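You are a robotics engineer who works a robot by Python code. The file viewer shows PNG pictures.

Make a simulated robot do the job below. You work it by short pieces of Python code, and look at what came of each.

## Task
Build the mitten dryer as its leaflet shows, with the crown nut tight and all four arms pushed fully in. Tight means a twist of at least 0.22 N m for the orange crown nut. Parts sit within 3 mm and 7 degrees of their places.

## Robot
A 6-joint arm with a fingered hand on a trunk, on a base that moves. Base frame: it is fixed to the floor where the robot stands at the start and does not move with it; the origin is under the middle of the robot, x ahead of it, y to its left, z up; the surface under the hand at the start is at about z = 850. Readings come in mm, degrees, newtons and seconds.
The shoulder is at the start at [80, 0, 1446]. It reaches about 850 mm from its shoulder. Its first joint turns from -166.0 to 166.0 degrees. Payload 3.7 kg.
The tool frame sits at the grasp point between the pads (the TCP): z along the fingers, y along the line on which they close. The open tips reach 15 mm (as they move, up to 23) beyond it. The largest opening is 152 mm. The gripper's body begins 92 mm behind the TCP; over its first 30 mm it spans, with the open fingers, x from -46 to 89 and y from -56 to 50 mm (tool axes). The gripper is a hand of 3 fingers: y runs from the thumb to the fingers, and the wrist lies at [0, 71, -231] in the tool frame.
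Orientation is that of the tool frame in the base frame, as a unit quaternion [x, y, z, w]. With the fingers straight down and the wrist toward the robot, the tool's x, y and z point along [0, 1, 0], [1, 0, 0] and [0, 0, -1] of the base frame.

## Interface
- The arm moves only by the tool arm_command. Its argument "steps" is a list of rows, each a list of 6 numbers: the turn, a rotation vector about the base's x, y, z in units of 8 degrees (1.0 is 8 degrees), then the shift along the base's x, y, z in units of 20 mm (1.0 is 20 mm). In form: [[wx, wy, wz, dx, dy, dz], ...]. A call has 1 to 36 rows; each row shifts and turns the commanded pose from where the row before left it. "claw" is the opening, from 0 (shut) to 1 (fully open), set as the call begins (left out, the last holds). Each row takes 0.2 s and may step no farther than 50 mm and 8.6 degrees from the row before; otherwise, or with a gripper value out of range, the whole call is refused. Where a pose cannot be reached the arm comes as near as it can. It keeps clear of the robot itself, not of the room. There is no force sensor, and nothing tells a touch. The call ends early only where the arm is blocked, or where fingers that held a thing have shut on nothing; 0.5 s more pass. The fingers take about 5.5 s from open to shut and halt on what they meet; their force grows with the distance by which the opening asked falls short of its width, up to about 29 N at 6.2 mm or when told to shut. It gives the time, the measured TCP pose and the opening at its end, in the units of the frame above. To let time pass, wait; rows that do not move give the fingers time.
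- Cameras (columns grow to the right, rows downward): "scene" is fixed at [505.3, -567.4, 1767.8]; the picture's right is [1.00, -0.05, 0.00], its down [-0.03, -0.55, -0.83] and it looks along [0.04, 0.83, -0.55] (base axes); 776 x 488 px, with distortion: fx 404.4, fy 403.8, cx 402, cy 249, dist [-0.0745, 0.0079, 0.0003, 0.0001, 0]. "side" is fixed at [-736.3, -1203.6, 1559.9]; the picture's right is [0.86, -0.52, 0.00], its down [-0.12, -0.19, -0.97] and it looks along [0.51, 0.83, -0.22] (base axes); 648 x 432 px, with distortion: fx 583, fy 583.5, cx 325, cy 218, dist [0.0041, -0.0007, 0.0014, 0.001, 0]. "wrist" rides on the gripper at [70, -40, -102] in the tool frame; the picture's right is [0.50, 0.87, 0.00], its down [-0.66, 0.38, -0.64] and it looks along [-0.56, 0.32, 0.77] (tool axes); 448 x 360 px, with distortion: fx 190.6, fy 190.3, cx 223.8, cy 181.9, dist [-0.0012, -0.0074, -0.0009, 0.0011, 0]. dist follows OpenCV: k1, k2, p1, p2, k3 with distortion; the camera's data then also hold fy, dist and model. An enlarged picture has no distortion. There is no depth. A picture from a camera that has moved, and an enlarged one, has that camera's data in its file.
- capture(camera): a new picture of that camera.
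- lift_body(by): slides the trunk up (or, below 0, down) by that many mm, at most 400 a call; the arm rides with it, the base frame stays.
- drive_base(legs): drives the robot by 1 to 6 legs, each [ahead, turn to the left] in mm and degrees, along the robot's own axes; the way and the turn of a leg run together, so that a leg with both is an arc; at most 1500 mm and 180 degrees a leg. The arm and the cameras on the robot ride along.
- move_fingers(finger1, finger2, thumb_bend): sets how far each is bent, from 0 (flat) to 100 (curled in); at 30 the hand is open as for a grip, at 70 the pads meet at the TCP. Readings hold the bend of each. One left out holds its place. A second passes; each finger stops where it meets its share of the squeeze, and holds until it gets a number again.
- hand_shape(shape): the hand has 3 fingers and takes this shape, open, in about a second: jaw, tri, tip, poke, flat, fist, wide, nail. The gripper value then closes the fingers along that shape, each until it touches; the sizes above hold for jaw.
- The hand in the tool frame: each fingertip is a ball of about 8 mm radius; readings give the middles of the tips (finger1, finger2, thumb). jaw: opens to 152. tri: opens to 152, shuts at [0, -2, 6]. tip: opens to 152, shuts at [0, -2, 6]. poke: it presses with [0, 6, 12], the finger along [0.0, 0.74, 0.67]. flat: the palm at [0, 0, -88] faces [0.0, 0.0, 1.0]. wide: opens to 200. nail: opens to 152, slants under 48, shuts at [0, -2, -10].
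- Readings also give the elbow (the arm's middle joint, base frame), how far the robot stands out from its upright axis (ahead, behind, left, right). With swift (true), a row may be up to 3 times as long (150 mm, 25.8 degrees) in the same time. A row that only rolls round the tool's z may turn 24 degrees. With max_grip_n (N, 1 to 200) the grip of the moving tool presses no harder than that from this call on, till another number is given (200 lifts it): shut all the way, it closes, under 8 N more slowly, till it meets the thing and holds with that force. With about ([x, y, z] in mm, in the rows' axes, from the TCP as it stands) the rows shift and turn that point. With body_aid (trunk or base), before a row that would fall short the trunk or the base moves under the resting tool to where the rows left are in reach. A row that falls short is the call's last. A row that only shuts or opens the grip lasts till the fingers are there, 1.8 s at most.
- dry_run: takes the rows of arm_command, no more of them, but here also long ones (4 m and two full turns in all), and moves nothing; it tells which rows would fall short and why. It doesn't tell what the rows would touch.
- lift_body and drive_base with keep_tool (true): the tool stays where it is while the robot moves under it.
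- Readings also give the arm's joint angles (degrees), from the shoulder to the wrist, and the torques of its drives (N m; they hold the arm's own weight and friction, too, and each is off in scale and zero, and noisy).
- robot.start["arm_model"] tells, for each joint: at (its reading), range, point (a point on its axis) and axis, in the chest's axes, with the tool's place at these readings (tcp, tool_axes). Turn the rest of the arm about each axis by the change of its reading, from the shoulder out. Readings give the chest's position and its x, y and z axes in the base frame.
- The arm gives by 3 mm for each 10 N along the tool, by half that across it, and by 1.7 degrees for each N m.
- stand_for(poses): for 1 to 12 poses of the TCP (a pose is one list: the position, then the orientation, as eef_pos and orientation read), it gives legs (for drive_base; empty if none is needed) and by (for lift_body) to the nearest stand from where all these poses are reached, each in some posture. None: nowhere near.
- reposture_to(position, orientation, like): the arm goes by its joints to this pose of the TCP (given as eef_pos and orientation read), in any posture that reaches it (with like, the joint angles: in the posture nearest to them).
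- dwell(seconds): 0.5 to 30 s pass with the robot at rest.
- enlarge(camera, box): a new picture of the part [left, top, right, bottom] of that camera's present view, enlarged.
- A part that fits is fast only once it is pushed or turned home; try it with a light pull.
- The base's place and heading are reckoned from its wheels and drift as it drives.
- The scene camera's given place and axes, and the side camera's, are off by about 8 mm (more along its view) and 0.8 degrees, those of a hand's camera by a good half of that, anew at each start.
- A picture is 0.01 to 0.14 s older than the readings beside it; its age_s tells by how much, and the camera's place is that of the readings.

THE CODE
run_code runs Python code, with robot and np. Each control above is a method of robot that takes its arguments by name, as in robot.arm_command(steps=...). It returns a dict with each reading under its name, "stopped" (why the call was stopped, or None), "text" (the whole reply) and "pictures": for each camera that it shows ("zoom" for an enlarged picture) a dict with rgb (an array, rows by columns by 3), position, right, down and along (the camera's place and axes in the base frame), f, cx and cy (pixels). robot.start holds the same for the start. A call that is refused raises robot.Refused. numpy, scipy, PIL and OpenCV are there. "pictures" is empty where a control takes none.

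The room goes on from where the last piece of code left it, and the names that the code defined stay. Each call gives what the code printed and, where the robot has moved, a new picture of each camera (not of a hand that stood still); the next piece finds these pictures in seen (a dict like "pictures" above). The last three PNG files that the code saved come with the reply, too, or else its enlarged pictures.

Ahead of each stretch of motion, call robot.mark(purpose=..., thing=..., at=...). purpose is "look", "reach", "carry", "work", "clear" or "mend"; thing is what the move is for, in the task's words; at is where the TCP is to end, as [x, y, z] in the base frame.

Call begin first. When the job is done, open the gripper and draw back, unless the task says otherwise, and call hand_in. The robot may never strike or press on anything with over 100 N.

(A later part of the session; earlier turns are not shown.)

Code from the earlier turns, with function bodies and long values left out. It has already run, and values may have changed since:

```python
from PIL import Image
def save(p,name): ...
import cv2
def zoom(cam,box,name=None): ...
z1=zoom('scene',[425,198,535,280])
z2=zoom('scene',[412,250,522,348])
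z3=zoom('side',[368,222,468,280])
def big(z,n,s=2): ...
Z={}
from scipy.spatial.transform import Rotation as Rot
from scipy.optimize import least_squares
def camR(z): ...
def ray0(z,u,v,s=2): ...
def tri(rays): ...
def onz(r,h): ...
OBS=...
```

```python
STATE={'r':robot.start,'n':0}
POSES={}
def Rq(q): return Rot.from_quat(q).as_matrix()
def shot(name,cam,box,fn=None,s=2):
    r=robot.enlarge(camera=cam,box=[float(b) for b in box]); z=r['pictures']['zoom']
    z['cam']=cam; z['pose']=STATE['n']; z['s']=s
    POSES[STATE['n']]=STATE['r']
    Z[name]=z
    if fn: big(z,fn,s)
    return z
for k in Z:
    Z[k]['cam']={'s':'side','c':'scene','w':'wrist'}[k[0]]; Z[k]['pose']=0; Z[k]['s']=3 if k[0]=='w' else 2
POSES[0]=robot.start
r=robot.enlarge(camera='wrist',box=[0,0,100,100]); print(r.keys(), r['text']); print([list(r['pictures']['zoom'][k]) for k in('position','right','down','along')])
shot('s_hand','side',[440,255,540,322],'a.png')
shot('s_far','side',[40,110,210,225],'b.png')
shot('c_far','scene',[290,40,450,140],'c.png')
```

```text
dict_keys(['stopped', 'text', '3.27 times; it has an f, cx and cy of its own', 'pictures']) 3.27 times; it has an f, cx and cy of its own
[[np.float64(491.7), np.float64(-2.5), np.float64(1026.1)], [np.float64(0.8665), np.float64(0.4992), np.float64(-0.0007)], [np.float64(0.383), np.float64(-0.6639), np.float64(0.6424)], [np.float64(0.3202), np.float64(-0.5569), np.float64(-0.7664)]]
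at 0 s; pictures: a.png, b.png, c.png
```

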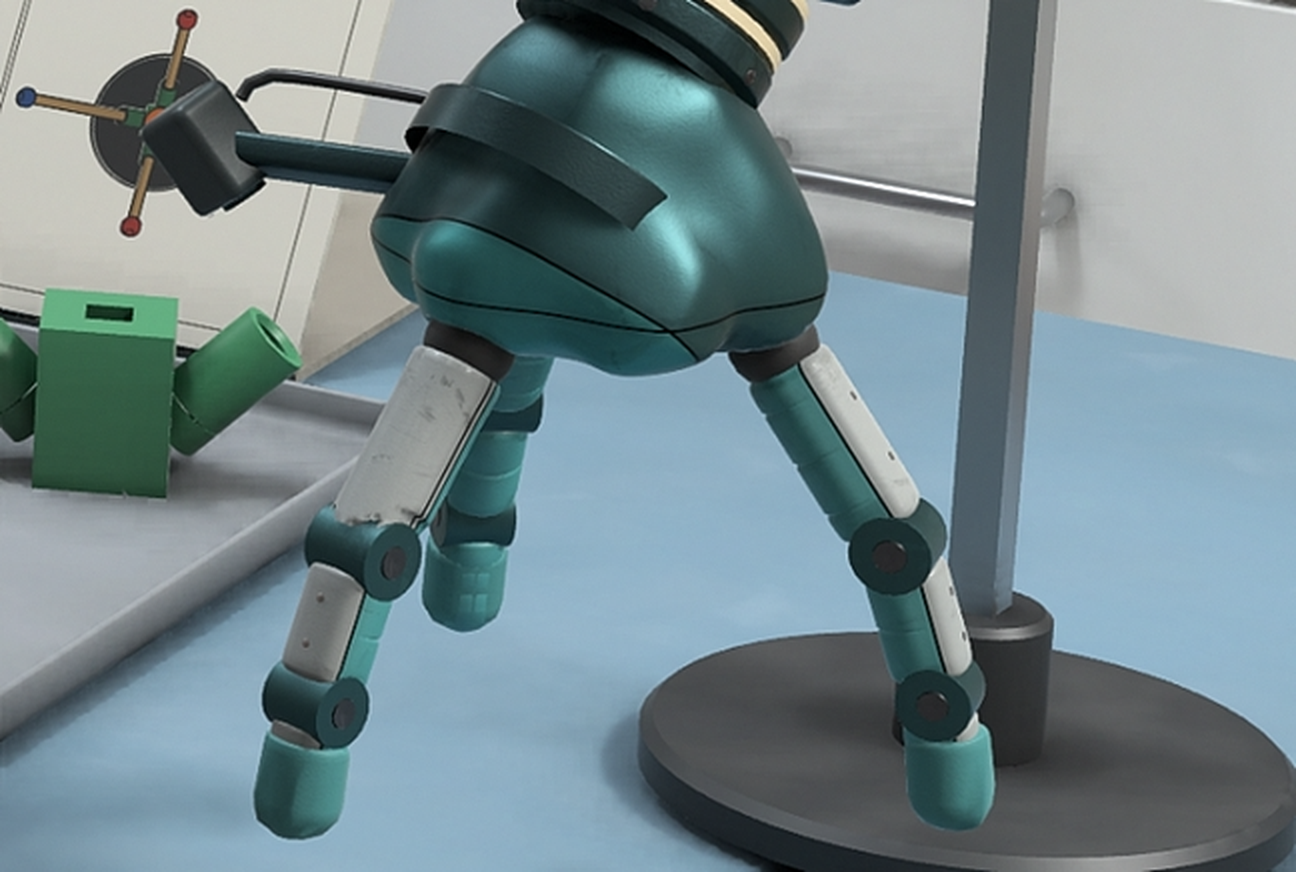

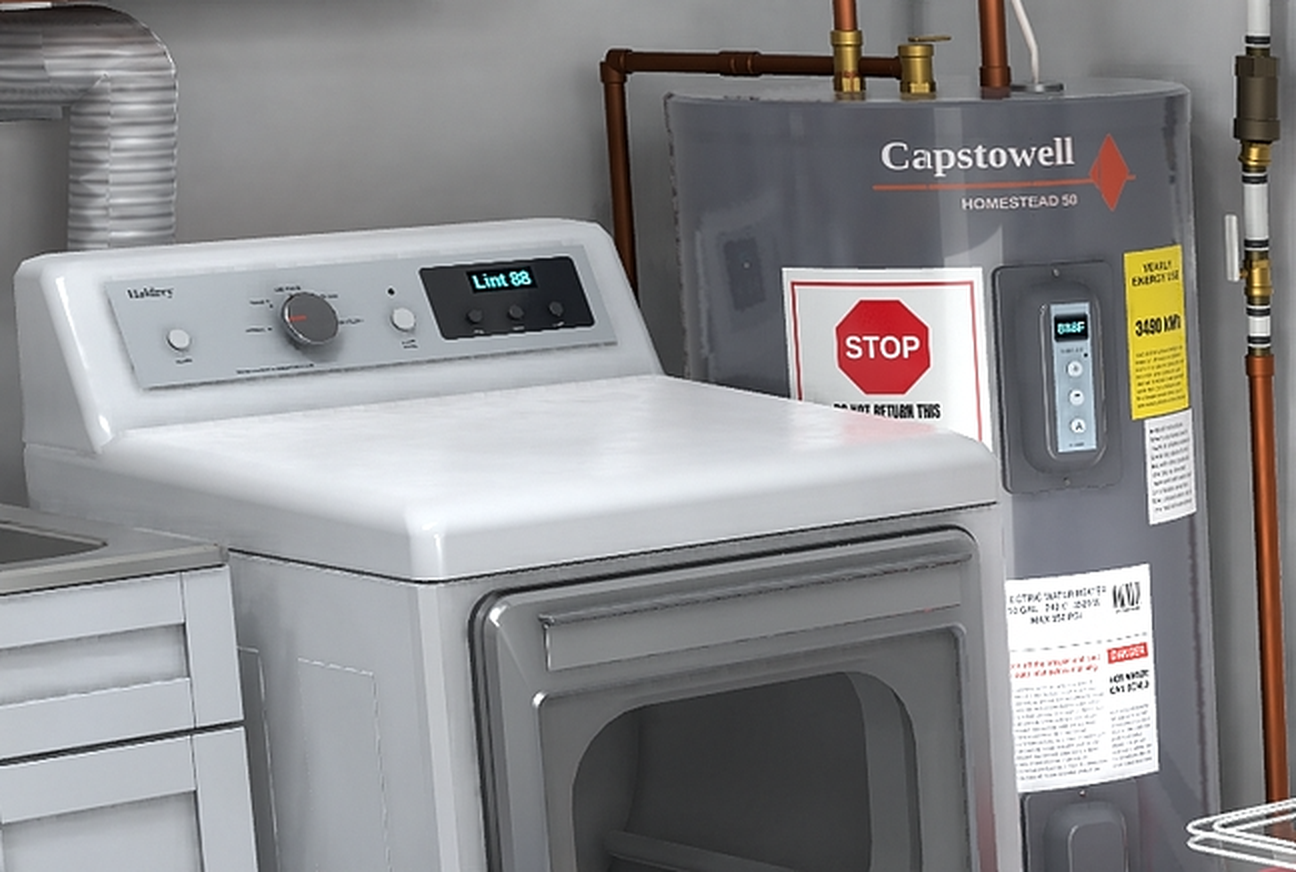

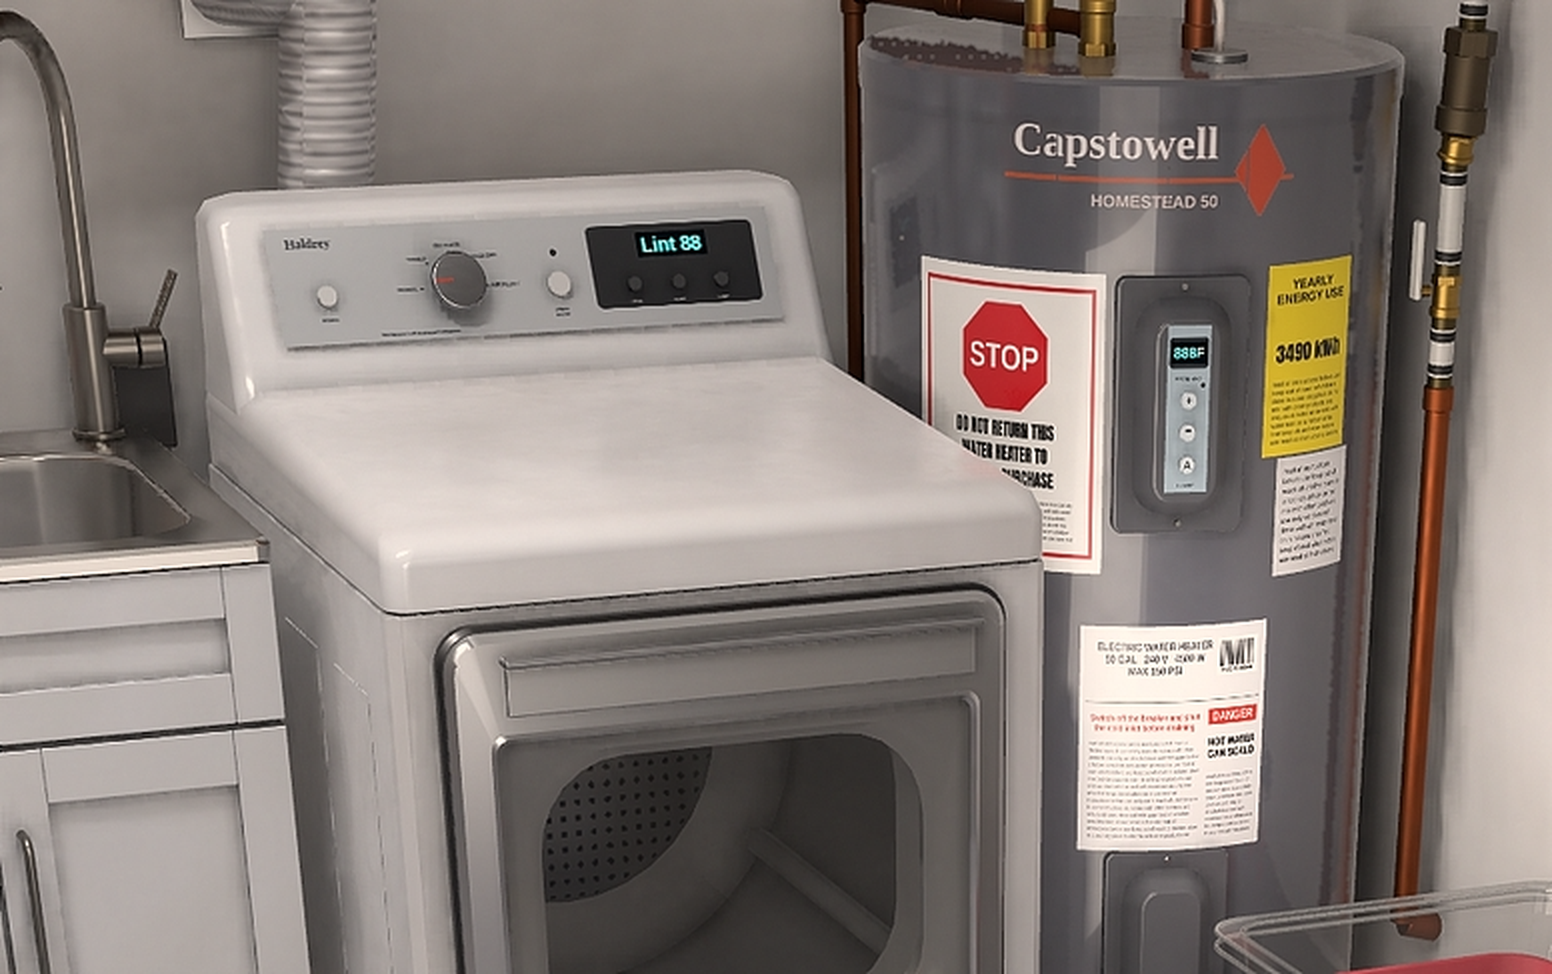

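```python
shot('s_far2','side',[440,165,560,245],'a.png')
shot('c_far2','scene',[600,145,730,240],'b.png')
a=shot('w_th','wrist',[10,85,150,197]); b=shot('w_f1','wrist',[290,85,430,197]); c=shot('w_f2','wrist',[170,215,270,295])
Image.fromarray(np.hstack([a['rgb'],b['rgb'],c['rgb']])).save('c.png')
for k in('w_th','w_f1','w_f2'): Z[k]['s']=1
```

```text
at 0 s; pictures: a.png, b.png, c.png
```

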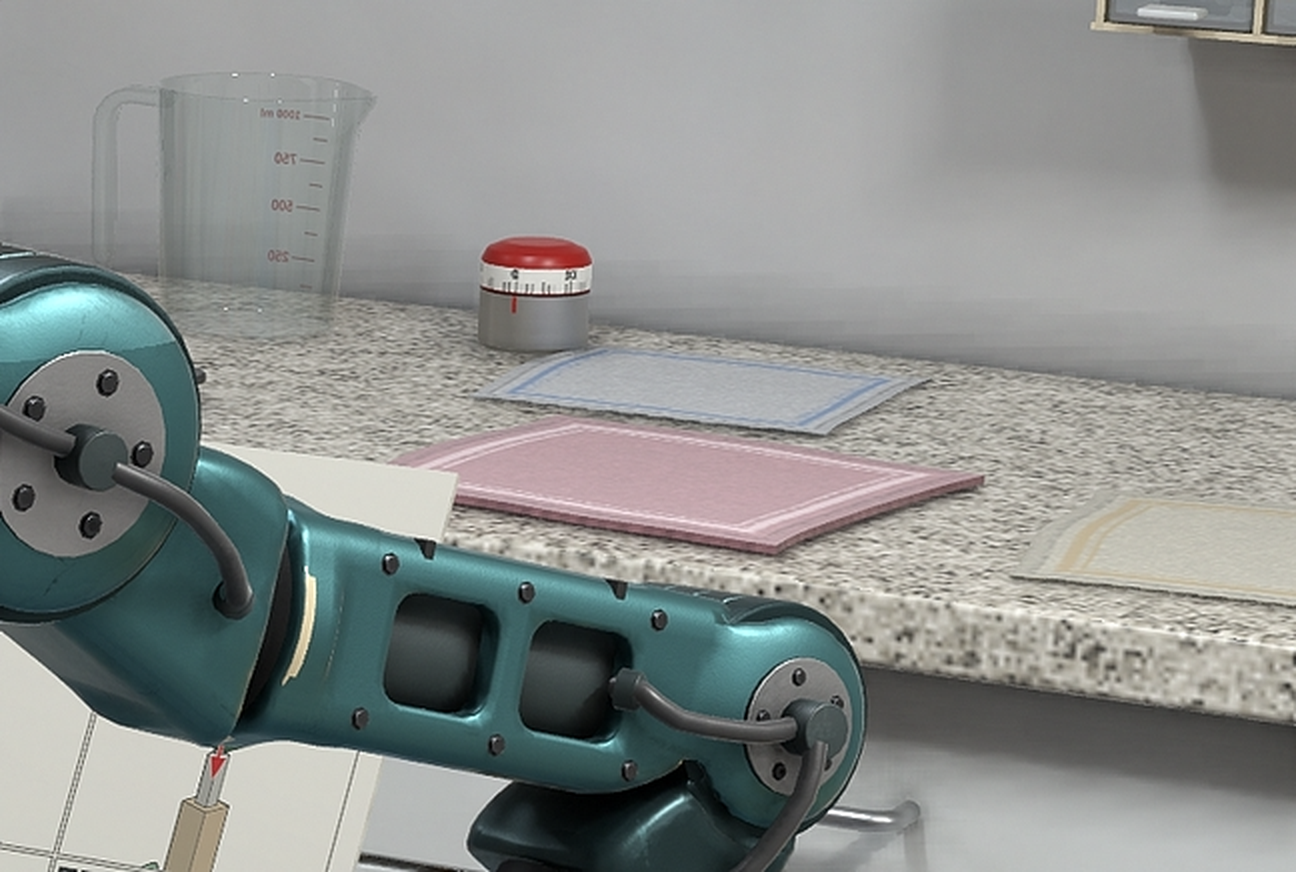

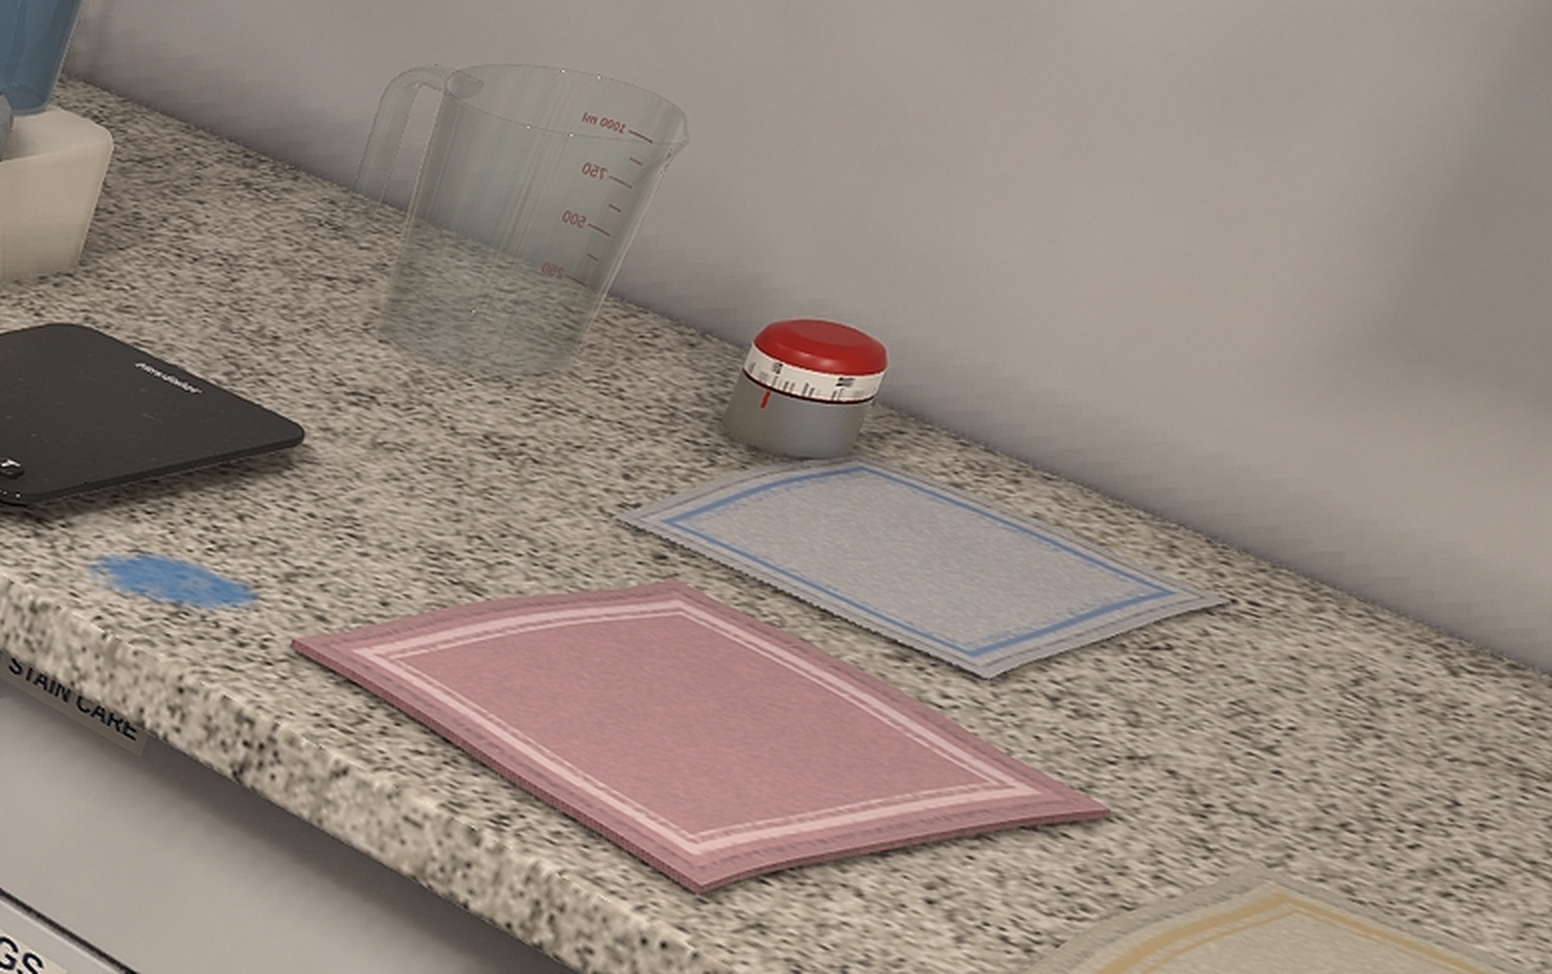

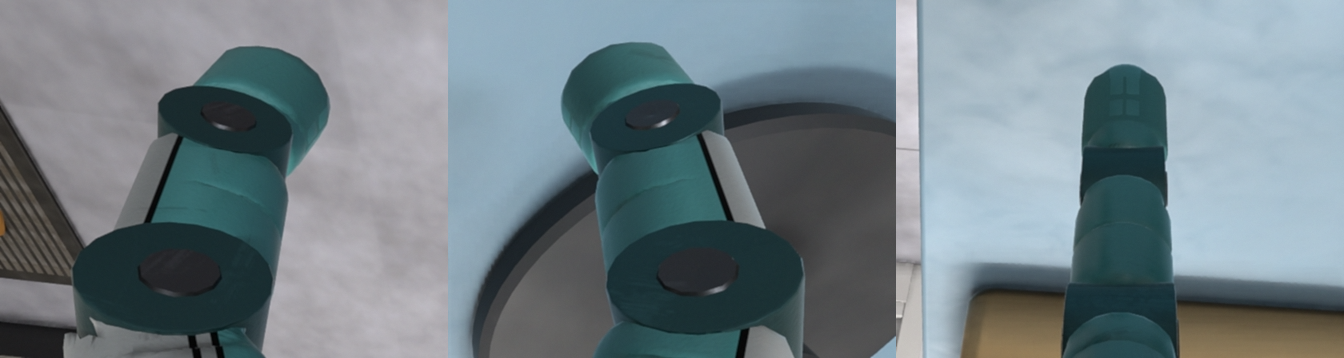

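```python
z1.update(cam='scene',pose=0,s=2); z2.update(cam='scene',pose=0,s=2); z3.update(cam='side',pose=0,s=2)
Z['c_l1']=z1;Z['c_l2']=z2;Z['s_l']=z3
def T_of(r): return np.array(r['eef_pos'],float),Rq(r['orientation'])
p0,R0=T_of(robot.start)
zc=Z['w0']; print('wrist cam in tool',R0.T@(zc['position']-p0)); print(np.round(R0.T@camR(zc),4).tolist())
CAM={'scene':np.zeros(6),'side':np.zeros(6),'wrist':np.zeros(6)}
def campose(z,C=None):
    c=(C or CAM)[z['cam']]
    if '_R' not in z: z['_R']=camR(z)
    R=z['_R']
    return z['position']+R@c[:3], R@Rot.from_rotvec(np.radians(c[3:])).as_matrix()
def proj(z,P,C=None):
    o,R=campose(z,C); q=(np.asarray(P,float)-o)@R
    uv=q[...,:2]/q[...,2:]*z['f']+np.array([z['cx'],z['cy']])
    return (uv+.5)*z['s']-.5
def ray(z,u,v):
    if isinstance(z,str): z=Z[z]
    s=z['s'];u=(u+.5)/s-.5; v=(v+.5)/s-.5
    o,R=campose(z); d=R@np.array([(u-z['cx'])/z['f'],(v-z['cy'])/z['f'],1]); return o,d/np.linalg.norm(d)
OBS.update({
'dot':[('s_far',391,292),('c_far',553,252)],
'stopTL':[('s_far',782,268),('c_far',922,257)],
'stopTR':[('s_far',982,268),('c_far',1106,274)],
'yTL':[('s_far',1124,253),('c_far',1269,266)],
'yBL':[('s_far',1132,420),('c_far',1262,458)],
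'wTR':[('s_far',1149,564),('c_far',1266,619)],
'wBR':[('s_far',1158,771),('c_far',1257,843)],
'tim':[('s_far2',514,304),('c_far2',766,399)],
'pk1':[('s_far2',985,477),('c_far2',1110,811)],
'pk2':[('s_far2',777,547),('c_far2',702,887)],
'bl':[('s_far2',826,434),('c_far2',991,678)],
'scr':[('s_far2',799,677),('c_post',451,68),('c_hand',1116,49)],
'lf1':[('s_l',688,412),('c_l2',708,308)],
'lf2':[('s_l',911,376),('c_l2',854,370)],
'lf3':[('s_l',914,540),('c_l2',800,520)],
'lf4':[('s_l',1119,504),('c_l2',939,582)],
'lf5':[('s_l',1062,711),('c_l2',830,742)],
'lf6':[('s_l',21,581),('c_l2',299,190)],
'lf7':[('s_l',957,582),('c_l2',811,578)],
'strap':[('s_hand',666,197),('c_hand',716,390)],
'strap2':[('s_hand',634,229),('c_hand',671,409)],
'pb':[('s_hand',997,615),('c_post',774,530)],
'pt':[('s_post',698,141),('c_post',849,150)],
})
# tool-frame observations: (finger, joint, side)
FD={'f1':np.radians(30),'f2':np.radians(150),'th':np.radians(-90)}
TOBS=[('th','pip',-1,'s_hand',394,564),('th','dip',-1,'s_hand',344,712),('f2','pip',1,'s_hand',888,556),('f2','dip',1,'s_hand',931,707),
('th','pip',-1,'c_hand',490,514),('th','dip',-1,'c_hand',447,590),('f2','pip',1,'c_hand',902,722),('f2','dip',1,'c_hand',929,842),
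('th','pip',1,'w_th',179,270),('th','dip',1,'w_th',229,115),('f1','pip',-1,'w_f1',697-448,269),('f1','dip',-1,'w_f1',652-448,113)]
TIPS=[('th','s_hand',300,797),('f2','s_hand',950,795),('f1','s_hand',463,597),('th','c_hand',438,618),('f2','c_hand',969,900),('f2','w_f2',1125-896,97)]
def fpt(f,r,w,z):
    a=FD[f]; er=np.array([np.cos(a),np.sin(a),0]); et=np.array([-np.sin(a),np.cos(a),0]); return er*r+et*w+np.array([0,0,z])
EXTRA=[]   # functions (P,C,X)->residual list
XP={'pip':np.array([66.,10,-50]),'dip':np.array([80.,10,-18])}
PTS={}
def BA(verbose=True):
    names=list(OBS); xn=list(XP)
    for k in names:
        if k not in PTS: PTS[k]=tri([ray(a,u,v) for a,u,v in OBS[k]])[0]
    x0=np.concatenate([CAM['scene'],CAM['side'],CAM['wrist']]+[PTS[k] for k in names]+[XP[k] for k in xn])
    def unpack(x):
        C={'scene':x[:6],'side':x[6:12],'wrist':x[12:18]}; P={k:x[18+3*i:21+3*i] for i,k in enumerate(names)}
        i=18+3*len(names);X={}
        for k in xn: X[k]=x[i:i+len(XP[k])]; i+=len(XP[k])
        return C,P,X
    def res(x,lab=None):
        C,P,X=unpack(x); out=[]; cache={}
        def pj(a,p):
            z=Z[a]
            if a not in cache: cache[a]=campose(z,C)
            o,R=cache[a]; q=(p-o)@R
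            return (q[:2]/q[2]*z['f']+np.array([z['cx'],z['cy']])+.5)*z['s']-.5, z['f']*z['s']/q[2]
        def add(n,v):
            v=np.atleast_1d(v); out.append(v)
            if lab is not None: lab.append((n,v))
        for c in C: add(c,C[c]/(np.array([6,6,10,.6,.6,.6])*(.55 if c=='wrist' else 1)))
        for k in names:
            for a,u,v in OBS[k]:
                uv,sc=pj(a,P[k]); sg=1.5 if Z[a]['cam']!='wrist' else np.hypot(1.5,0.3*sc)
                add((k,a),(uv-[u,v])/sg)
        for f,j,sd,a,u,v in TOBS:
            p,R=T_of(POSES[Z[a]['pose']]); q=X[j]; uv,sc=pj(a,p+R@fpt(f,q[0],sd*q[1],q[2])); add((f,j,a),(uv-[u,v])/np.hypot(1.5,.35*sc))
        for f,a,u,v in TIPS:
            r=POSES[Z[a]['pose']];p,R=T_of(r); uv,sc=pj(a,p+R@np.array(r['fingertips'][['f1','f2','th'].index(f)])); add((f,'tip',a),(uv-[u,v])/(1.5*sc))
        for i,fn in enumerate(EXTRA): add(('extra',i),np.array(fn(P,X,pj),float).ravel())
        return np.concatenate(out)
    s=least_squares(res,x0,loss='soft_l1',f_scale=2,x_scale='jac')
    C,P,X=unpack(s.x); CAM.update(C);PTS.update(P);XP.update(X)
    lab=[];res(s.x,lab)
    sd=np.sqrt(np.diag(np.linalg.pinv(s.jac.T@s.jac)))
    global SD; SD=unpack(sd)
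    if verbose:
        print('cost',s.cost,len(s.fun)-len(s.x))
        for c in C: print(c,C[c],'+-',SD[0][c])
        for n,v in lab:
            if np.abs(v).max()>2.2: print('  big',n,v)
EXTRA.append(lambda P,X,pj:(P['pb']-P['pt'])[:2]/0.4)
EXTRA.append(lambda P,X,pj:[(P['r1'][2]-P['r2'][2])/.2,(P['r1'][2]-P['b2'][2])/.2]+[(P['hB%d'%i][2]-P['hB1'][2])/.1 for i in(2,3,4)]+[(P['sp%d'%i][2]-P['sp1'][2])/.1 for i in(2,3,4)])
BA()
for k in PTS: print(k,PTS[k],SD[1][k])
print(XP)
```

```text
wrist cam in tool [  69.96  -41.   -103.9 ]
[[0.498, -0.6644, -0.5573], [0.8672, 0.382, 0.3194], [0.0007, -0.6424, 0.7664]]
cost 23.21567034148847 78
scene [ 4.81 -0.57  8.19  0.07  0.54 -0.73] +- [2.58 2.75 4.07 0.15 0.16 0.13]
side [2.95 4.05 0.41 0.49 0.84 0.24] +- [4.63 4.48 7.63 0.15 0.15 0.13]
wrist [ 3.28  0.91 -0.58  0.07  0.23  0.02] +- [0.71 0.92 1.54 0.29 0.31 0.17]
  big ('nut', 'c_tray') [-0.97 -2.97]
  big ('nut', 's_tray') [2.51 2.31]
hB1 [694.48 269.62 898.4 ] [1.59 2.42 1.54]
hB2 [719.16 243.53 898.41] [1.62 2.33 1.55]
hB3 [693.53 219.07 898.4 ] [1.5  2.2  1.54]
hB4 [668.29 244.88 898.39] [1.47 2.29 1.54]
sp1 [581.48 276.49 922.58] [1.33 2.32 1.47]
sp2 [605.9  267.34 922.58] [1.35 2.29 1.47]
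sp3 [596.64 242.97 922.58] [1.28 2.19 1.47]
sp4 [571.99 251.87 922.58] [1.26 2.21 1.47]
nut [643.28 399.81 890.31] [1.76 3.17 2.02]
r2 [545.15 368.36 867.34] [1.52 2.72 1.65]
r1 [451.52 332.31 867.35] [1.43 2.52 1.63]
b2 [518.32 299.33 867.34] [1.35 2.4  1.63]
stud [ 714.81  -36.29 1073.54] [1.34 1.49 1.37]
dot [ 187.32 3883.21 1092.89] [10.52 24.44 10.45]
stopTL [ 584.64 3796.07 1104.98] [10.35 24.7  10.31]
stopTR [ 775.02 3684.57 1105.81] [10.3  24.39 10.1 ]
yTL [ 948.11 3711.09 1111.4 ] [10.74 25.31 10.24]
yBL [ 949.43 3716.79  919.67] [10.91 26.11 10.32]
wTR [ 961.19 3717.71  751.29] [11.1  26.82 10.53]
wBR [ 961.64 3722.73  503.89] [11.37 27.87 11.11]
tim [2047.54 1311.32  927.67] [14.22 14.44  6.31]
pk1 [1962.2   908.65  903.36] [12.85 11.12  5.61]
pk2 [1730.12  846.48  903.87] [9.73 9.14 4.79]
bl [2001.31 1044.38  899.64] [13.45 12.29  5.9 ]
scr [ 601.93 -103.48 1168.58] [1.   1.35 1.4 ]
lf1 [774.16 483.52 941.07] [2.26 3.51 2.1 ]
lf2 [809.27 424.23 961.04] [2.27 3.3  2.02]
lf3 [791.95 401.63 917.97] [2.19 3.18 1.98]
lf4 [823.13 349.31 937.17] [2.21 3.   1.91]
lf5 [793.02 338.06 881.54] [2.1  2.92 1.9 ]
lf6 [655.3  662.98 860.97] [2.4  4.25 2.45]
lf7 [792.9  383.64 909.28] [2.16 3.11 1.95]
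strap [ 519.21 -102.18 1053.19] [0.78 1.22 1.16]
strap2 [ 509.05 -102.76 1047.66] [0.77 1.21 1.15]
pb [710.9  -44.87 899.05] [1.28 1.38 1.33]
pt [ 710.92  -44.62 1056.28] [1.28 1.4  1.28]
{'pip': array([ 67.94,   6.99, -49.23]), 'dip': array([ 79.72,   6.2 , -15.94])}
at 0 s; pictures: none, as the robot has not moved
```

```python
del OBS['nut']
def ang(v): return np.degrees(np.arctan2(v[1],v[0]))
def sq(name,pts,h):
    P=np.array([onz(ray(name,*p),h) for p in pts]); c=P.mean(0); e=np.roll(P,-1,0)-P
    print(name,'c',c,'sides',np.linalg.norm(e,axis=1),'angles',np.array([ang(v)%90 for v in e])); return P
sq('s_tray',[(397,459),(533,453),(571,499),(431,506)],898.4)
sq('c_tray',[(965,560),(1091,643),(993,729),(864,644)],898.4)
sq('c_tray',[(973,615),(1017,644),(983,673),(939,644)],898.4)
sq('c_tray',[(470,475),(581,501),(548,583),(434,557)],922.6)
sq('c_tray',[(489,502),(543,514),(526,554),(472,541)],922.6)
def around(name,cam,P,mm,fn=None,s=2,minw=None):
    # enlarged picture about a 3D point, mm wide
    b=robot.capture(camera=cam)['pictures'][cam]; b['cam']=cam; o,R=campose(b); q=(np.asarray(P,float)-o)@R
    K=np.array([[b['f'],0,b['cx']],[0,b['fy'],b['cy']],[0,0,1]])
    uv=cv2.projectPoints(q[None],np.zeros(3),np.zeros(3),K,np.array(b['dist']))[0].ravel()
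    H,W=b['rgb'].shape[:2]; w=min(mm*b['f']/q[2],W); h=w*H/W
    l=np.clip(uv[0]-w/2,0,W-w); t=np.clip(uv[1]-h/2,0,H-h)
    return shot(name,cam,[l,t,l+w,t+h],fn,s)
around('c_top','scene',[715,-36,1060],70,'a.png'); around('s_top','side',[715,-36,1060],90,'b.png'); around('c_bot','scene',[715,-36,899],80,'c.png')
print(Z['c_top']['f'],Z['s_top']['f'])
```

```text
s_tray c [496.36 208.57 898.4 ] sides [36.31 35.52 36.89 36.05] angles [65.16 64.92 65.97 64.01]
c_tray c [693.88 244.22 898.4 ] sides [35.93 35.27 36.12 35.89] angles [43.27 43.3  44.25 43.02]
c_tray c [693.81 244.02 898.4 ] sides [12.47 12.11 12.39 12.18] angles [43.58 42.94 43.92 43.31]
c_tray c [589.02 259.61 922.6 ] sides [25.93 26.14 26.09 26.48] angles [69.74 69.27 70.49 68.93]
c_tray c [588.87 259.9  922.6 ] sides [12.5  12.84 12.48 12.58] angles [70.7  68.7  69.5  68.78]
5563.7 9220.4
at 0 s; pictures: a.png, b.png, c.png
```

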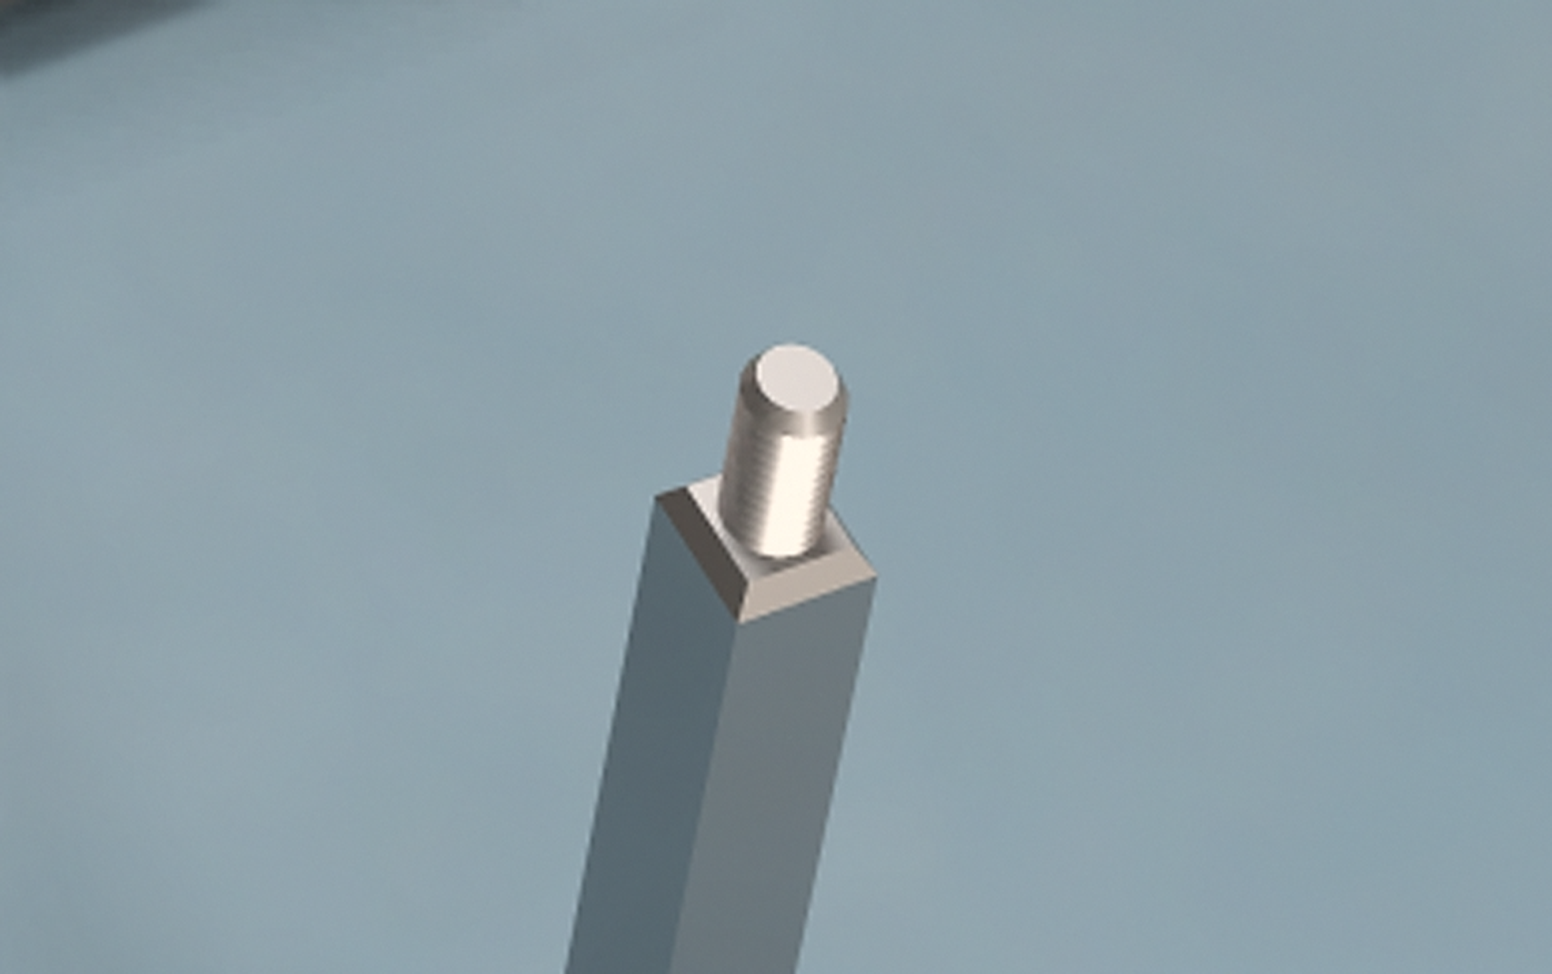

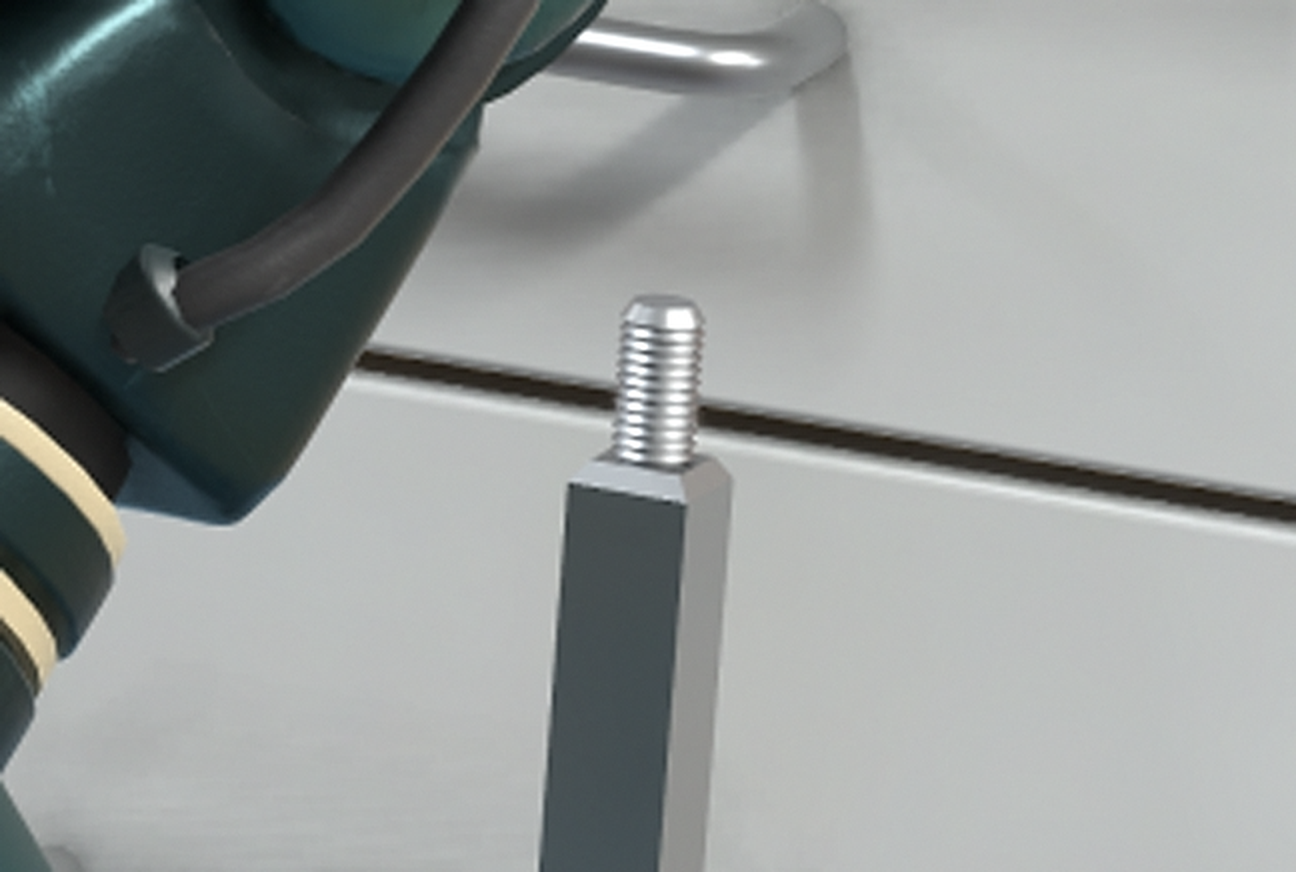

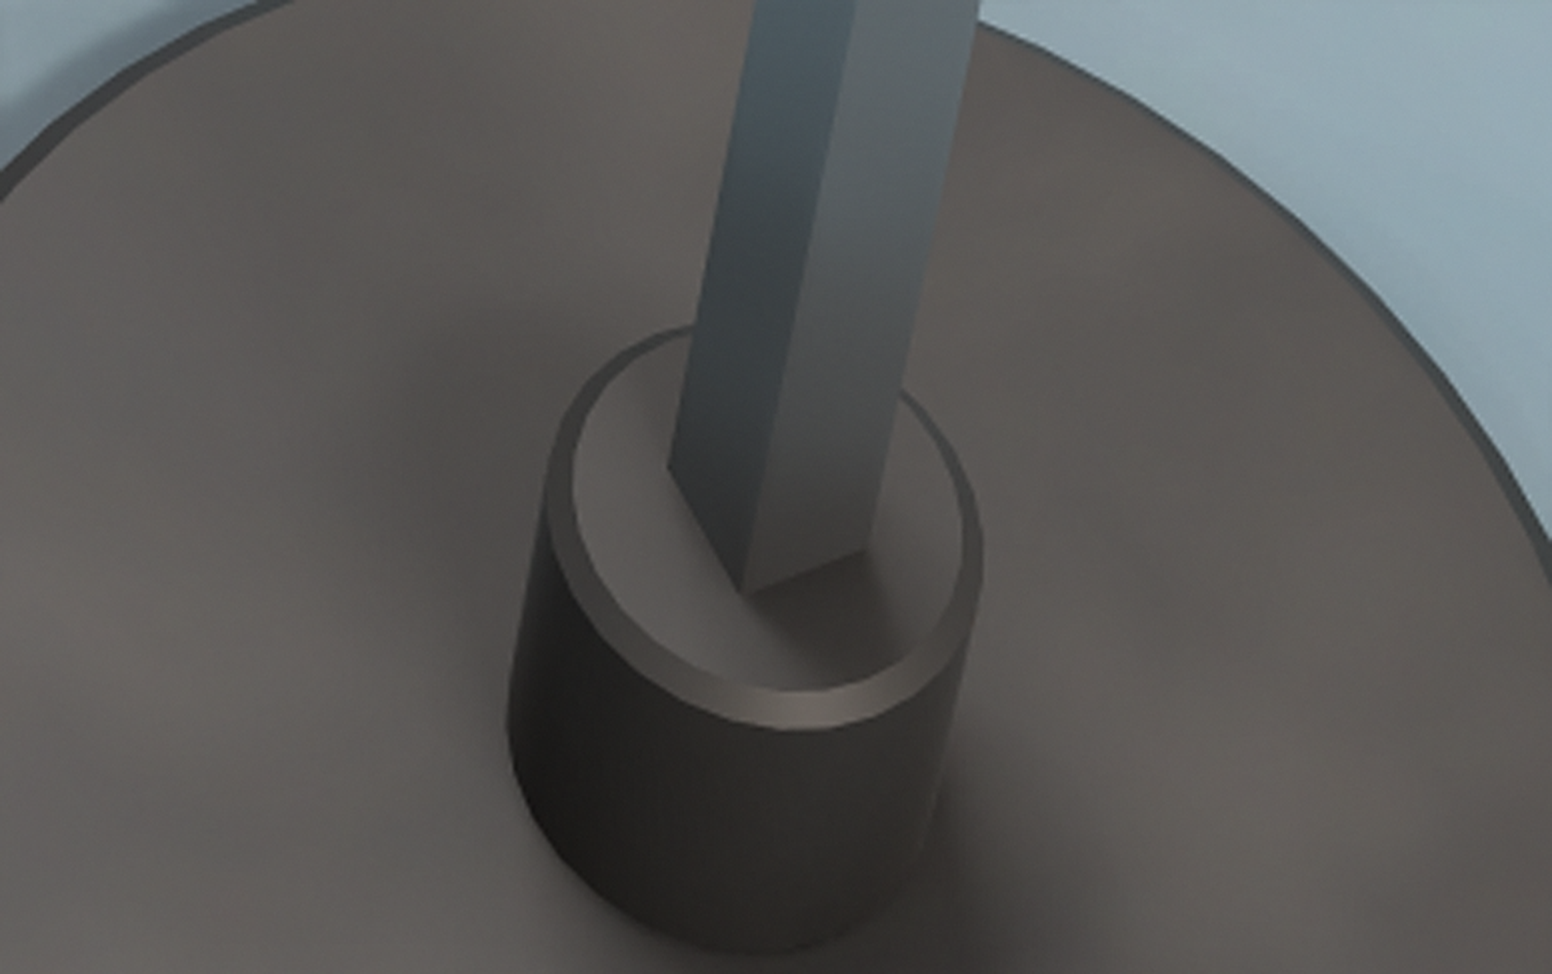

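```python
OBS['pt']=[('c_top',739,624),('s_top',686,504)]
OBS['pt2']=[('c_top',655,497),('s_top',568,483)]
OBS['pt3']=[('c_top',877,576),('s_top',733,478)]
OBS['stud']=[('c_top',797,378),('s_top',664,301)]
OBS['pb']=[('s_hand',997,615),('c_bot',743,596)]
OBS['sockB']=[('c_tray',1139,761),('s_tray',1117,340)]
OBS['sockB2']=[('c_tray',821,551),('s_tray',783,312)]
BA()
for k in('pt','pt2','pt3','stud','pb','sockB','sockB2','hB1','hB2','hB3','hB4'): print(k,PTS[k])
h=PTS['pt'][2]
P=[onz(ray('c_top',*p),h) for p in[(655,497),(739,624),(877,576)]]; print(ang(P[0]-P[1]),ang(P[2]-P[1]),ang(P[2]-P[0])+45,np.linalg.norm(P[0]-P[1]),np.linalg.norm(P[2]-P[1]),(P[0]+P[2])/2)
h=PTS['pb'][2]
P=[onz(ray('c_bot',*p),h) for p in[(668,467),(743,596),(867,549)]]; print(ang(P[0]-P[1]),ang(P[2]-P[1]),ang(P[2]-P[0])+45,np.linalg.norm(P[0]-P[1]),np.linalg.norm(P[2]-P[1]),(P[0]+P[2])/2)
def onplane(r,p,n):
    o,d=r; return o+d*((np.array(p)-o)@n)/(d@n)
def onvert(r,xy):
    o,d=r; n=np.array([d[0],d[1],0]); return onplane(r,[xy[0],xy[1],0],n)
print('hubB bottom',onvert(ray('s_tray',873,487),PTS['hB4']),onvert(ray('s_tray',1007,497),PTS['hB3']))
print('spacer bottom',onvert(ray('s_tray',680,537),PTS['sp3']))
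hB=np.mean([PTS['hB%d'%i] for i in(1,2,3,4)],0); a=np.radians(-46.6); ex=np.array([np.cos(a),np.sin(a),0]); ey=np.array([-np.sin(a),np.cos(a),0])
for p in[(1095,308),(1141,368),(1030,455),(1016,368),(808,286),(757,335),(860,441),(877,356)]:
    q=onplane(ray('s_tray',*p),hB,ey)-hB; print(p,q@ex,q[2])
for k in('sockB','sockB2'): q=PTS[k]-hB; print(k,q@ex,q@ey,q[2])
for p in[(315,318),(505,267),(690,217),(870,168)]: print('end',onz(ray('c_arms',*p),867.3))
print('b1',onz(ray('s_arms',842,583),867.3))
for p in[(695,640),(1086,522),(981,735)]: print('knobend',onz(ray('c_arms',*p),867.3))
for p in[(1023,500),(1117,500),(788,447),(828,427)]: print('w',onz(ray('c_arms',*p),867.3))
n=tri([ray('c_tray',685,228),ray('s_tray',435,255)]);print(n); n=n[0]
for p in[(376,255),(494,255),(380,340),(485,345),(436,218),(432,342),(434,283)]: print('nut',onvert(ray('s_tray',*p),n))
for p in[(476,590),(1059,640)]: print('base',onz(ray('c_post',*p),860))
for p in[(300,0),(672,970)]: print('edge',onz(ray('c_hand',*p),850))
for p in[(886,953),(282,200),(1385,780)]: print('leaf',onz(ray('c_l2',*p),850))
print(tri([ray('c_l2',1440,142),ray('s_far2',456,474)]))
```

```text
cost 16.487971971810193 81
scene [ 3.84  0.91  8.62  0.14  0.58 -0.78] +- [2.25 2.62 4.01 0.14 0.15 0.12]
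side [ 3.51  5.17 -1.54  0.53  0.82  0.25] +- [4.65 4.13 7.61 0.14 0.15 0.12]
wrist [ 3.28  0.89 -0.61  0.06  0.23  0.02] +- [0.71 0.91 1.54 0.29 0.31 0.17]
pt [ 710.44  -45.03 1056.16]
pt2 [ 706.55  -33.7  1056.19]
pt3 [ 721.73  -41.31 1056.2 ]
stud [ 714.17  -37.52 1074.61]
pb [710.32 -45.4  899.34]
sockB [724.99 212.39 894.6 ]
sockB2 [662.53 277.02 895.33]
hB1 [694.37 269.75 898.75]
hB2 [719.03 243.65 898.76]
hB3 [693.39 219.15 898.75]
hB4 [668.17 244.98 898.74]
109.06006786370439 18.34736806928914 18.358302824963985 12.0218601561661 11.875983758305855 [ 714.16  -37.5  1056.16]
109.14302826219198 18.104024961136165 17.36451058421902 12.185879620018683 11.652386120808083 [713.82 -37.86 899.34]
hubB bottom [668.2  244.95 852.99] [693.37 219.17 853.08]
spacer bottom [596.43 243.16 852.92]
(1095, 308) 38.66504159305271 4.594411487508182
(1141, 368) 51.723107372019776 -11.556078549877611
(1030, 455) 23.22071771794351 -39.101966744787546
(1016, 368) 18.33583588775767 -14.350069952897002
(808, 286) -38.78400205909141 4.651572821152058
(757, 335) -52.11456777868559 -10.64511659677828
(860, 441) -22.870146050538732 -39.0244978330951
(877, 356) -19.267331988646696 -14.017971223684413
sockB 44.71919449945439 0.7253306004188292 -4.15230613807671
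sockB2 -45.1579679990095 -0.2511775136941058 -3.4164225684140774
end [355.44 441.52 867.3 ]
end [402.55 459.35 867.3 ]
end [449.62 477.3  867.3 ]
end [496.62 495.36 867.3 ]
b1 [424.44 263.27 867.3 ]
knobend [454.84 325.07 867.3 ]
knobend [548.85 361.11 867.3 ]
knobend [521.89 292.22 867.3 ]
w [533.72 369.27 867.3 ]
w [556.72 368.44 867.3 ]
w [476.11 389.99 867.3 ]
w [485.96 396.78 867.3 ]
(array([644.12, 402.49, 880.7 ]), [0.4, 0.4])
nut [630.94 413.59 880.24]
nut [656.63 391.61 881.8 ]
nut [632.37 412.4  854.47]
nut [655.32 392.76 854.41]
nut [643.86 402.72 892.17]
nut [643.82 402.75 854.55]
nut [643.86 402.72 872.49]
base [635.53 -34.77 860.  ]
base [789.85 -55.51 860.  ]
edge [392.14 171.02 850.  ]
edge [ 506.8  -127.88  850.  ]
leaf [802.   279.71 850.  ]
leaf [649.95 673.1  850.  ]
leaf [979.69 347.29 850.  ]
(array([ 939.49,  331.59, 1114.6 ]), [0.65, 0.65])
at 0 s; pictures: none, as the robot has not moved
```

```python
AM=robot.start['arm_model']; JI=[0,1,3,4,5,6]
Q0=np.array(AM['at'])[JI]; LIM=np.array(AM['range'])[JI]; JP=np.array(AM['point'])[JI]; JA=np.array(AM['axis'])[JI]; JA/=np.linalg.norm(JA,axis=1)[:,None]
TP0=np.array(AM['tcp']); TR0=np.array(AM['tool_axes']).T
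def rod(a,t):
    K=np.array([[0,-a[2],a[1]],[a[2],0,-a[0]],[-a[1],a[0],0]]); return np.eye(3)+np.sin(t)*K+(1-np.cos(t))*K@K
def Rz(d): return rod([0,0,1],np.radians(d))
def fk(q,ch):
    R=Rz(ch[3]); t=np.array(ch[:3],float); pts=[];axs=[]
    for i in range(6):
        pts.append(R@JP[i]+t); axs.append(R@JA[i])
        Ri=rod(JA[i],np.radians(q[i]-Q0[i])); t=t+R@(JP[i]-Ri@JP[i]); R=R@Ri
    return R@TP0+t,R@TR0,np.array(pts),np.array(axs)
def ik(p,R,q,ch,it=60,lim=True):
    q=np.array(q,float)
    for _ in range(it):
        pp,RR,pts,axs=fk(q,ch); e=np.r_[p-pp,200*Rot.from_matrix(R@RR.T).as_rotvec()]
        if np.linalg.norm(e)<.05: break
        J=np.vstack([np.cross(axs,pp-pts).T,200*axs.T]); dq=np.degrees(np.linalg.solve(J.T@J+30*np.eye(6),J.T@e))
        dq*=min(1,15/np.abs(dq).max()); q=q+dq
        if lim: q=np.clip(q,LIM[:,0]-.3,LIM[:,1]+.3); q[2]=max(q[2],15)
    return q,np.linalg.norm(e)
def allik(p,R,ch):
    out=[]
    for s in([0,60,50,0,-60,0],[0,60,50,0,-60,150],[0,60,50,0,-60,-150],[0,60,50,90,-60,0],[0,60,50,-90,-60,0],[0,60,50,150,30,0],[0,60,50,-150,30,0],[0,60,50,0,30,120],[0,60,50,0,30,-120],[0,60,50,120,-40,120],[0,60,50,-120,-40,-120]):
        q,e=ik(p,R,s,ch)
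        if e<.5 and not any(np.abs(q-o).max()<3 for o in out): out.append(q)
    return out
def u(az,el=0):
    a,e=np.radians(az),np.radians(el); return np.array([np.cos(a)*np.cos(e),np.sin(a)*np.cos(e),np.sin(e)])
def frame(y,z):
    z=z/np.linalg.norm(z); y=y-z*(y@z); y/=np.linalg.norm(y); return np.array([np.cross(y,z),y,z]).T
UP=np.array([0,0,1.])
POST=np.array([714.1,-37.6,0]); PY=18.5
hA=np.array([496.3,208.6,899]); 
def show(name,p,R,chs):
    for ch in chs:
        print(name,ch,[np.round(q).astype(int).tolist() for q in allik(np.array(p,float),R,ch)])
chs=[(0,0,1445,0),(0,0,1250,0),(90,0,1445,0),(90,0,1300,0),(90,0,1200,0)]
for nm,c,az in(('A',hA-UP*15,155),('postTop',POST+UP*1115,108.5),('postBot',POST+UP*930,108.5),('II top',POST+UP*1115,198.5),('II bot',POST+UP*930,198.5)):
    for sg in(1,-1):
        R=frame(u(az+90*sg),-u(az,40)); show('%s cam%s'%(nm,'up' if R[2,0]>0 else 'dn'),c+R@np.array([0,19,-6]),R,chs)
```

```text
A camup (0, 0, 1445, 0) [[-44, 1, 82, -39, -30, 164], [-44, 1, 82, 141, 30, -16]]
A camup (0, 0, 1250, 0) [[-44, 5, 121, -20, -68, 137]]
A camup (90, 0, 1445, 0) [[-59, -9, 92, 128, 41, 2]]
A camup (90, 0, 1300, 0) [[-59, -8, 123, -35, -65, 155]]
A camup (90, 0, 1200, 0) [[-59, 1, 138, -31, -85, 141]]
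A camdn (0, 0, 1445, 0) []
A camdn (0, 0, 1250, 0) []
A camdn (90, 0, 1445, 0) [[-61, 26, 45, -43, -114, 13]]
A camdn (90, 0, 1300, 0) []
A camdn (90, 0, 1200, 0) []
postTop camup (0, 0, 1445, 0) [[-12, 40, 71, -36, -61, 157]]
postTop camup (0, 0, 1250, 0) [[-12, 57, 82, -31, -85, 141]]
postTop camup (90, 0, 1445, 0) [[-15, 25, 98, -35, -73, 151]]
postTop camup (90, 0, 1300, 0) [[-15, 40, 108, -33, -94, 138]]
postTop camup (90, 0, 1200, 0) [[-15, 54, 107, -34, -104, 130]]
postTop camdn (0, 0, 1445, 0) []
postTop camdn (0, 0, 1250, 0) []
postTop camdn (90, 0, 1445, 0) []
postTop camdn (90, 0, 1300, 0) []
postTop camdn (90, 0, 1200, 0) []
postBot camup (0, 0, 1445, 0) []
postBot camup (0, 0, 1250, 0) [[-12, 40, 72, -35, -63, 156]]
postBot camup (90, 0, 1445, 0) [[-15, 22, 63, 128, 44, 2]]
postBot camup (90, 0, 1300, 0) [[-15, 23, 93, -36, -67, 156]]
postBot camup (90, 0, 1200, 0) [[-15, 31, 104, -33, -82, 145]]
postBot camdn (0, 0, 1445, 0) []
postBot camdn (0, 0, 1250, 0) []
postBot camdn (90, 0, 1445, 0) []
postBot camdn (90, 0, 1300, 0) []
postBot camdn (90, 0, 1200, 0) []
II top camup (0, 0, 1445, 0) [[20, 44, 63, 61, -95, 45]]
II top camup (0, 0, 1250, 0) [[20, 60, 75, 66, -108, 70]]
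II top camup (90, 0, 1445, 0) [[24, 29, 92, 64, -105, 56]]
II top camup (90, 0, 1300, 0) [[24, 43, 101, 72, -114, 79]]
II top camup (90, 0, 1200, 0) []
II top camdn (0, 0, 1445, 0) [[1, 28, 93, -26, -66, -93]]
II top camdn (0, 0, 1250, 0) [[1, 49, 103, -24, -94, -106]]
II top camdn (90, 0, 1445, 0) [[2, 15, 115, -25, -74, -97]]
II top camdn (90, 0, 1300, 0) [[2, 34, 126, -24, -101, -109]]
II top camdn (90, 0, 1200, 0) [[2, 50, 124, -26, -115, -116]]
II bot camup (0, 0, 1445, 0) []
II bot camup (0, 0, 1250, 0) [[20, 44, 64, 61, -96, 47]]
II bot camup (90, 0, 1445, 0) [[24, 27, 54, 61, -86, 20]]
II bot camup (90, 0, 1300, 0) [[24, 27, 86, 63, -101, 49]]
II bot camup (90, 0, 1200, 0) [[24, 34, 97, 67, -109, 66]]
II bot camdn (0, 0, 1445, 0) [[1, 26, 56, -47, -34, -62], [1, 26, 56, 133, 34, 118]]
II bot camdn (0, 0, 1250, 0) [[1, 29, 94, -26, -68, -93]]
II bot camdn (90, 0, 1445, 0) [[2, 8, 83, -38, -40, -73], [2, 8, 83, 142, 40, 107]]
II bot camdn (90, 0, 1300, 0) [[2, 12, 110, -26, -67, -93]]
II bot camdn (90, 0, 1200, 0) [[2, 21, 121, -24, -86, -102]]
at 0 s; pictures: none, as the robot has not moved
```

```python
# base front edge from the wrist picture
for p in[(300,110),(400,102),(470,62),(510,0)]:
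    print([ (onz(ray('w0',*p),h)[:2].round(), round(np.linalg.norm(onz(ray('w0',*p),h)[:2]))) for h in(50,200,290)])
def yawR(az): return frame(u(az),-UP)
for ch in[(0,0,1330,0),(50,0,1330,0),(50,0,1450,0),(80,0,1300,0),(80,0,1380,0),(80,0,1470,0),(100,0,1470,0)]:
    ok=[az for az in range(0,360,5) if allik(POST+UP*1095,yawR(az),ch)]
    print(ch,[ (a) for a in ok if (a-5)%360 not in ok or (a+5)%360 not in ok])
```

```text
[(array([  46., -284.]), 287), (array([ 115., -240.]), 266), (array([ 156., -214.]), 265)]
[(array([ 166., -204.]), 263), (array([ 217., -173.]), 277), (array([ 247., -154.]), 291)]
[(array([ 239., -113.]), 265), (array([278., -96.]), 295), (array([302., -86.]), 314)]
[(array([267., -29.]), 268), (array([302., -24.]), 303), (array([323., -22.]), 323)]
(0, 0, 1330, 0) [115, 165, 185, 240]
(50, 0, 1330, 0) [75, 165, 190, 280]
(50, 0, 1450, 0) [85, 165, 185, 270]
(80, 0, 1300, 0) [105, 165, 190, 245]
(80, 0, 1380, 0) [90, 165, 190, 265]
(80, 0, 1470, 0) [65, 165, 185, 290]
(100, 0, 1470, 0) [70, 165, 185, 280]
at 0 s; pictures: none, as the robot has not moved
```

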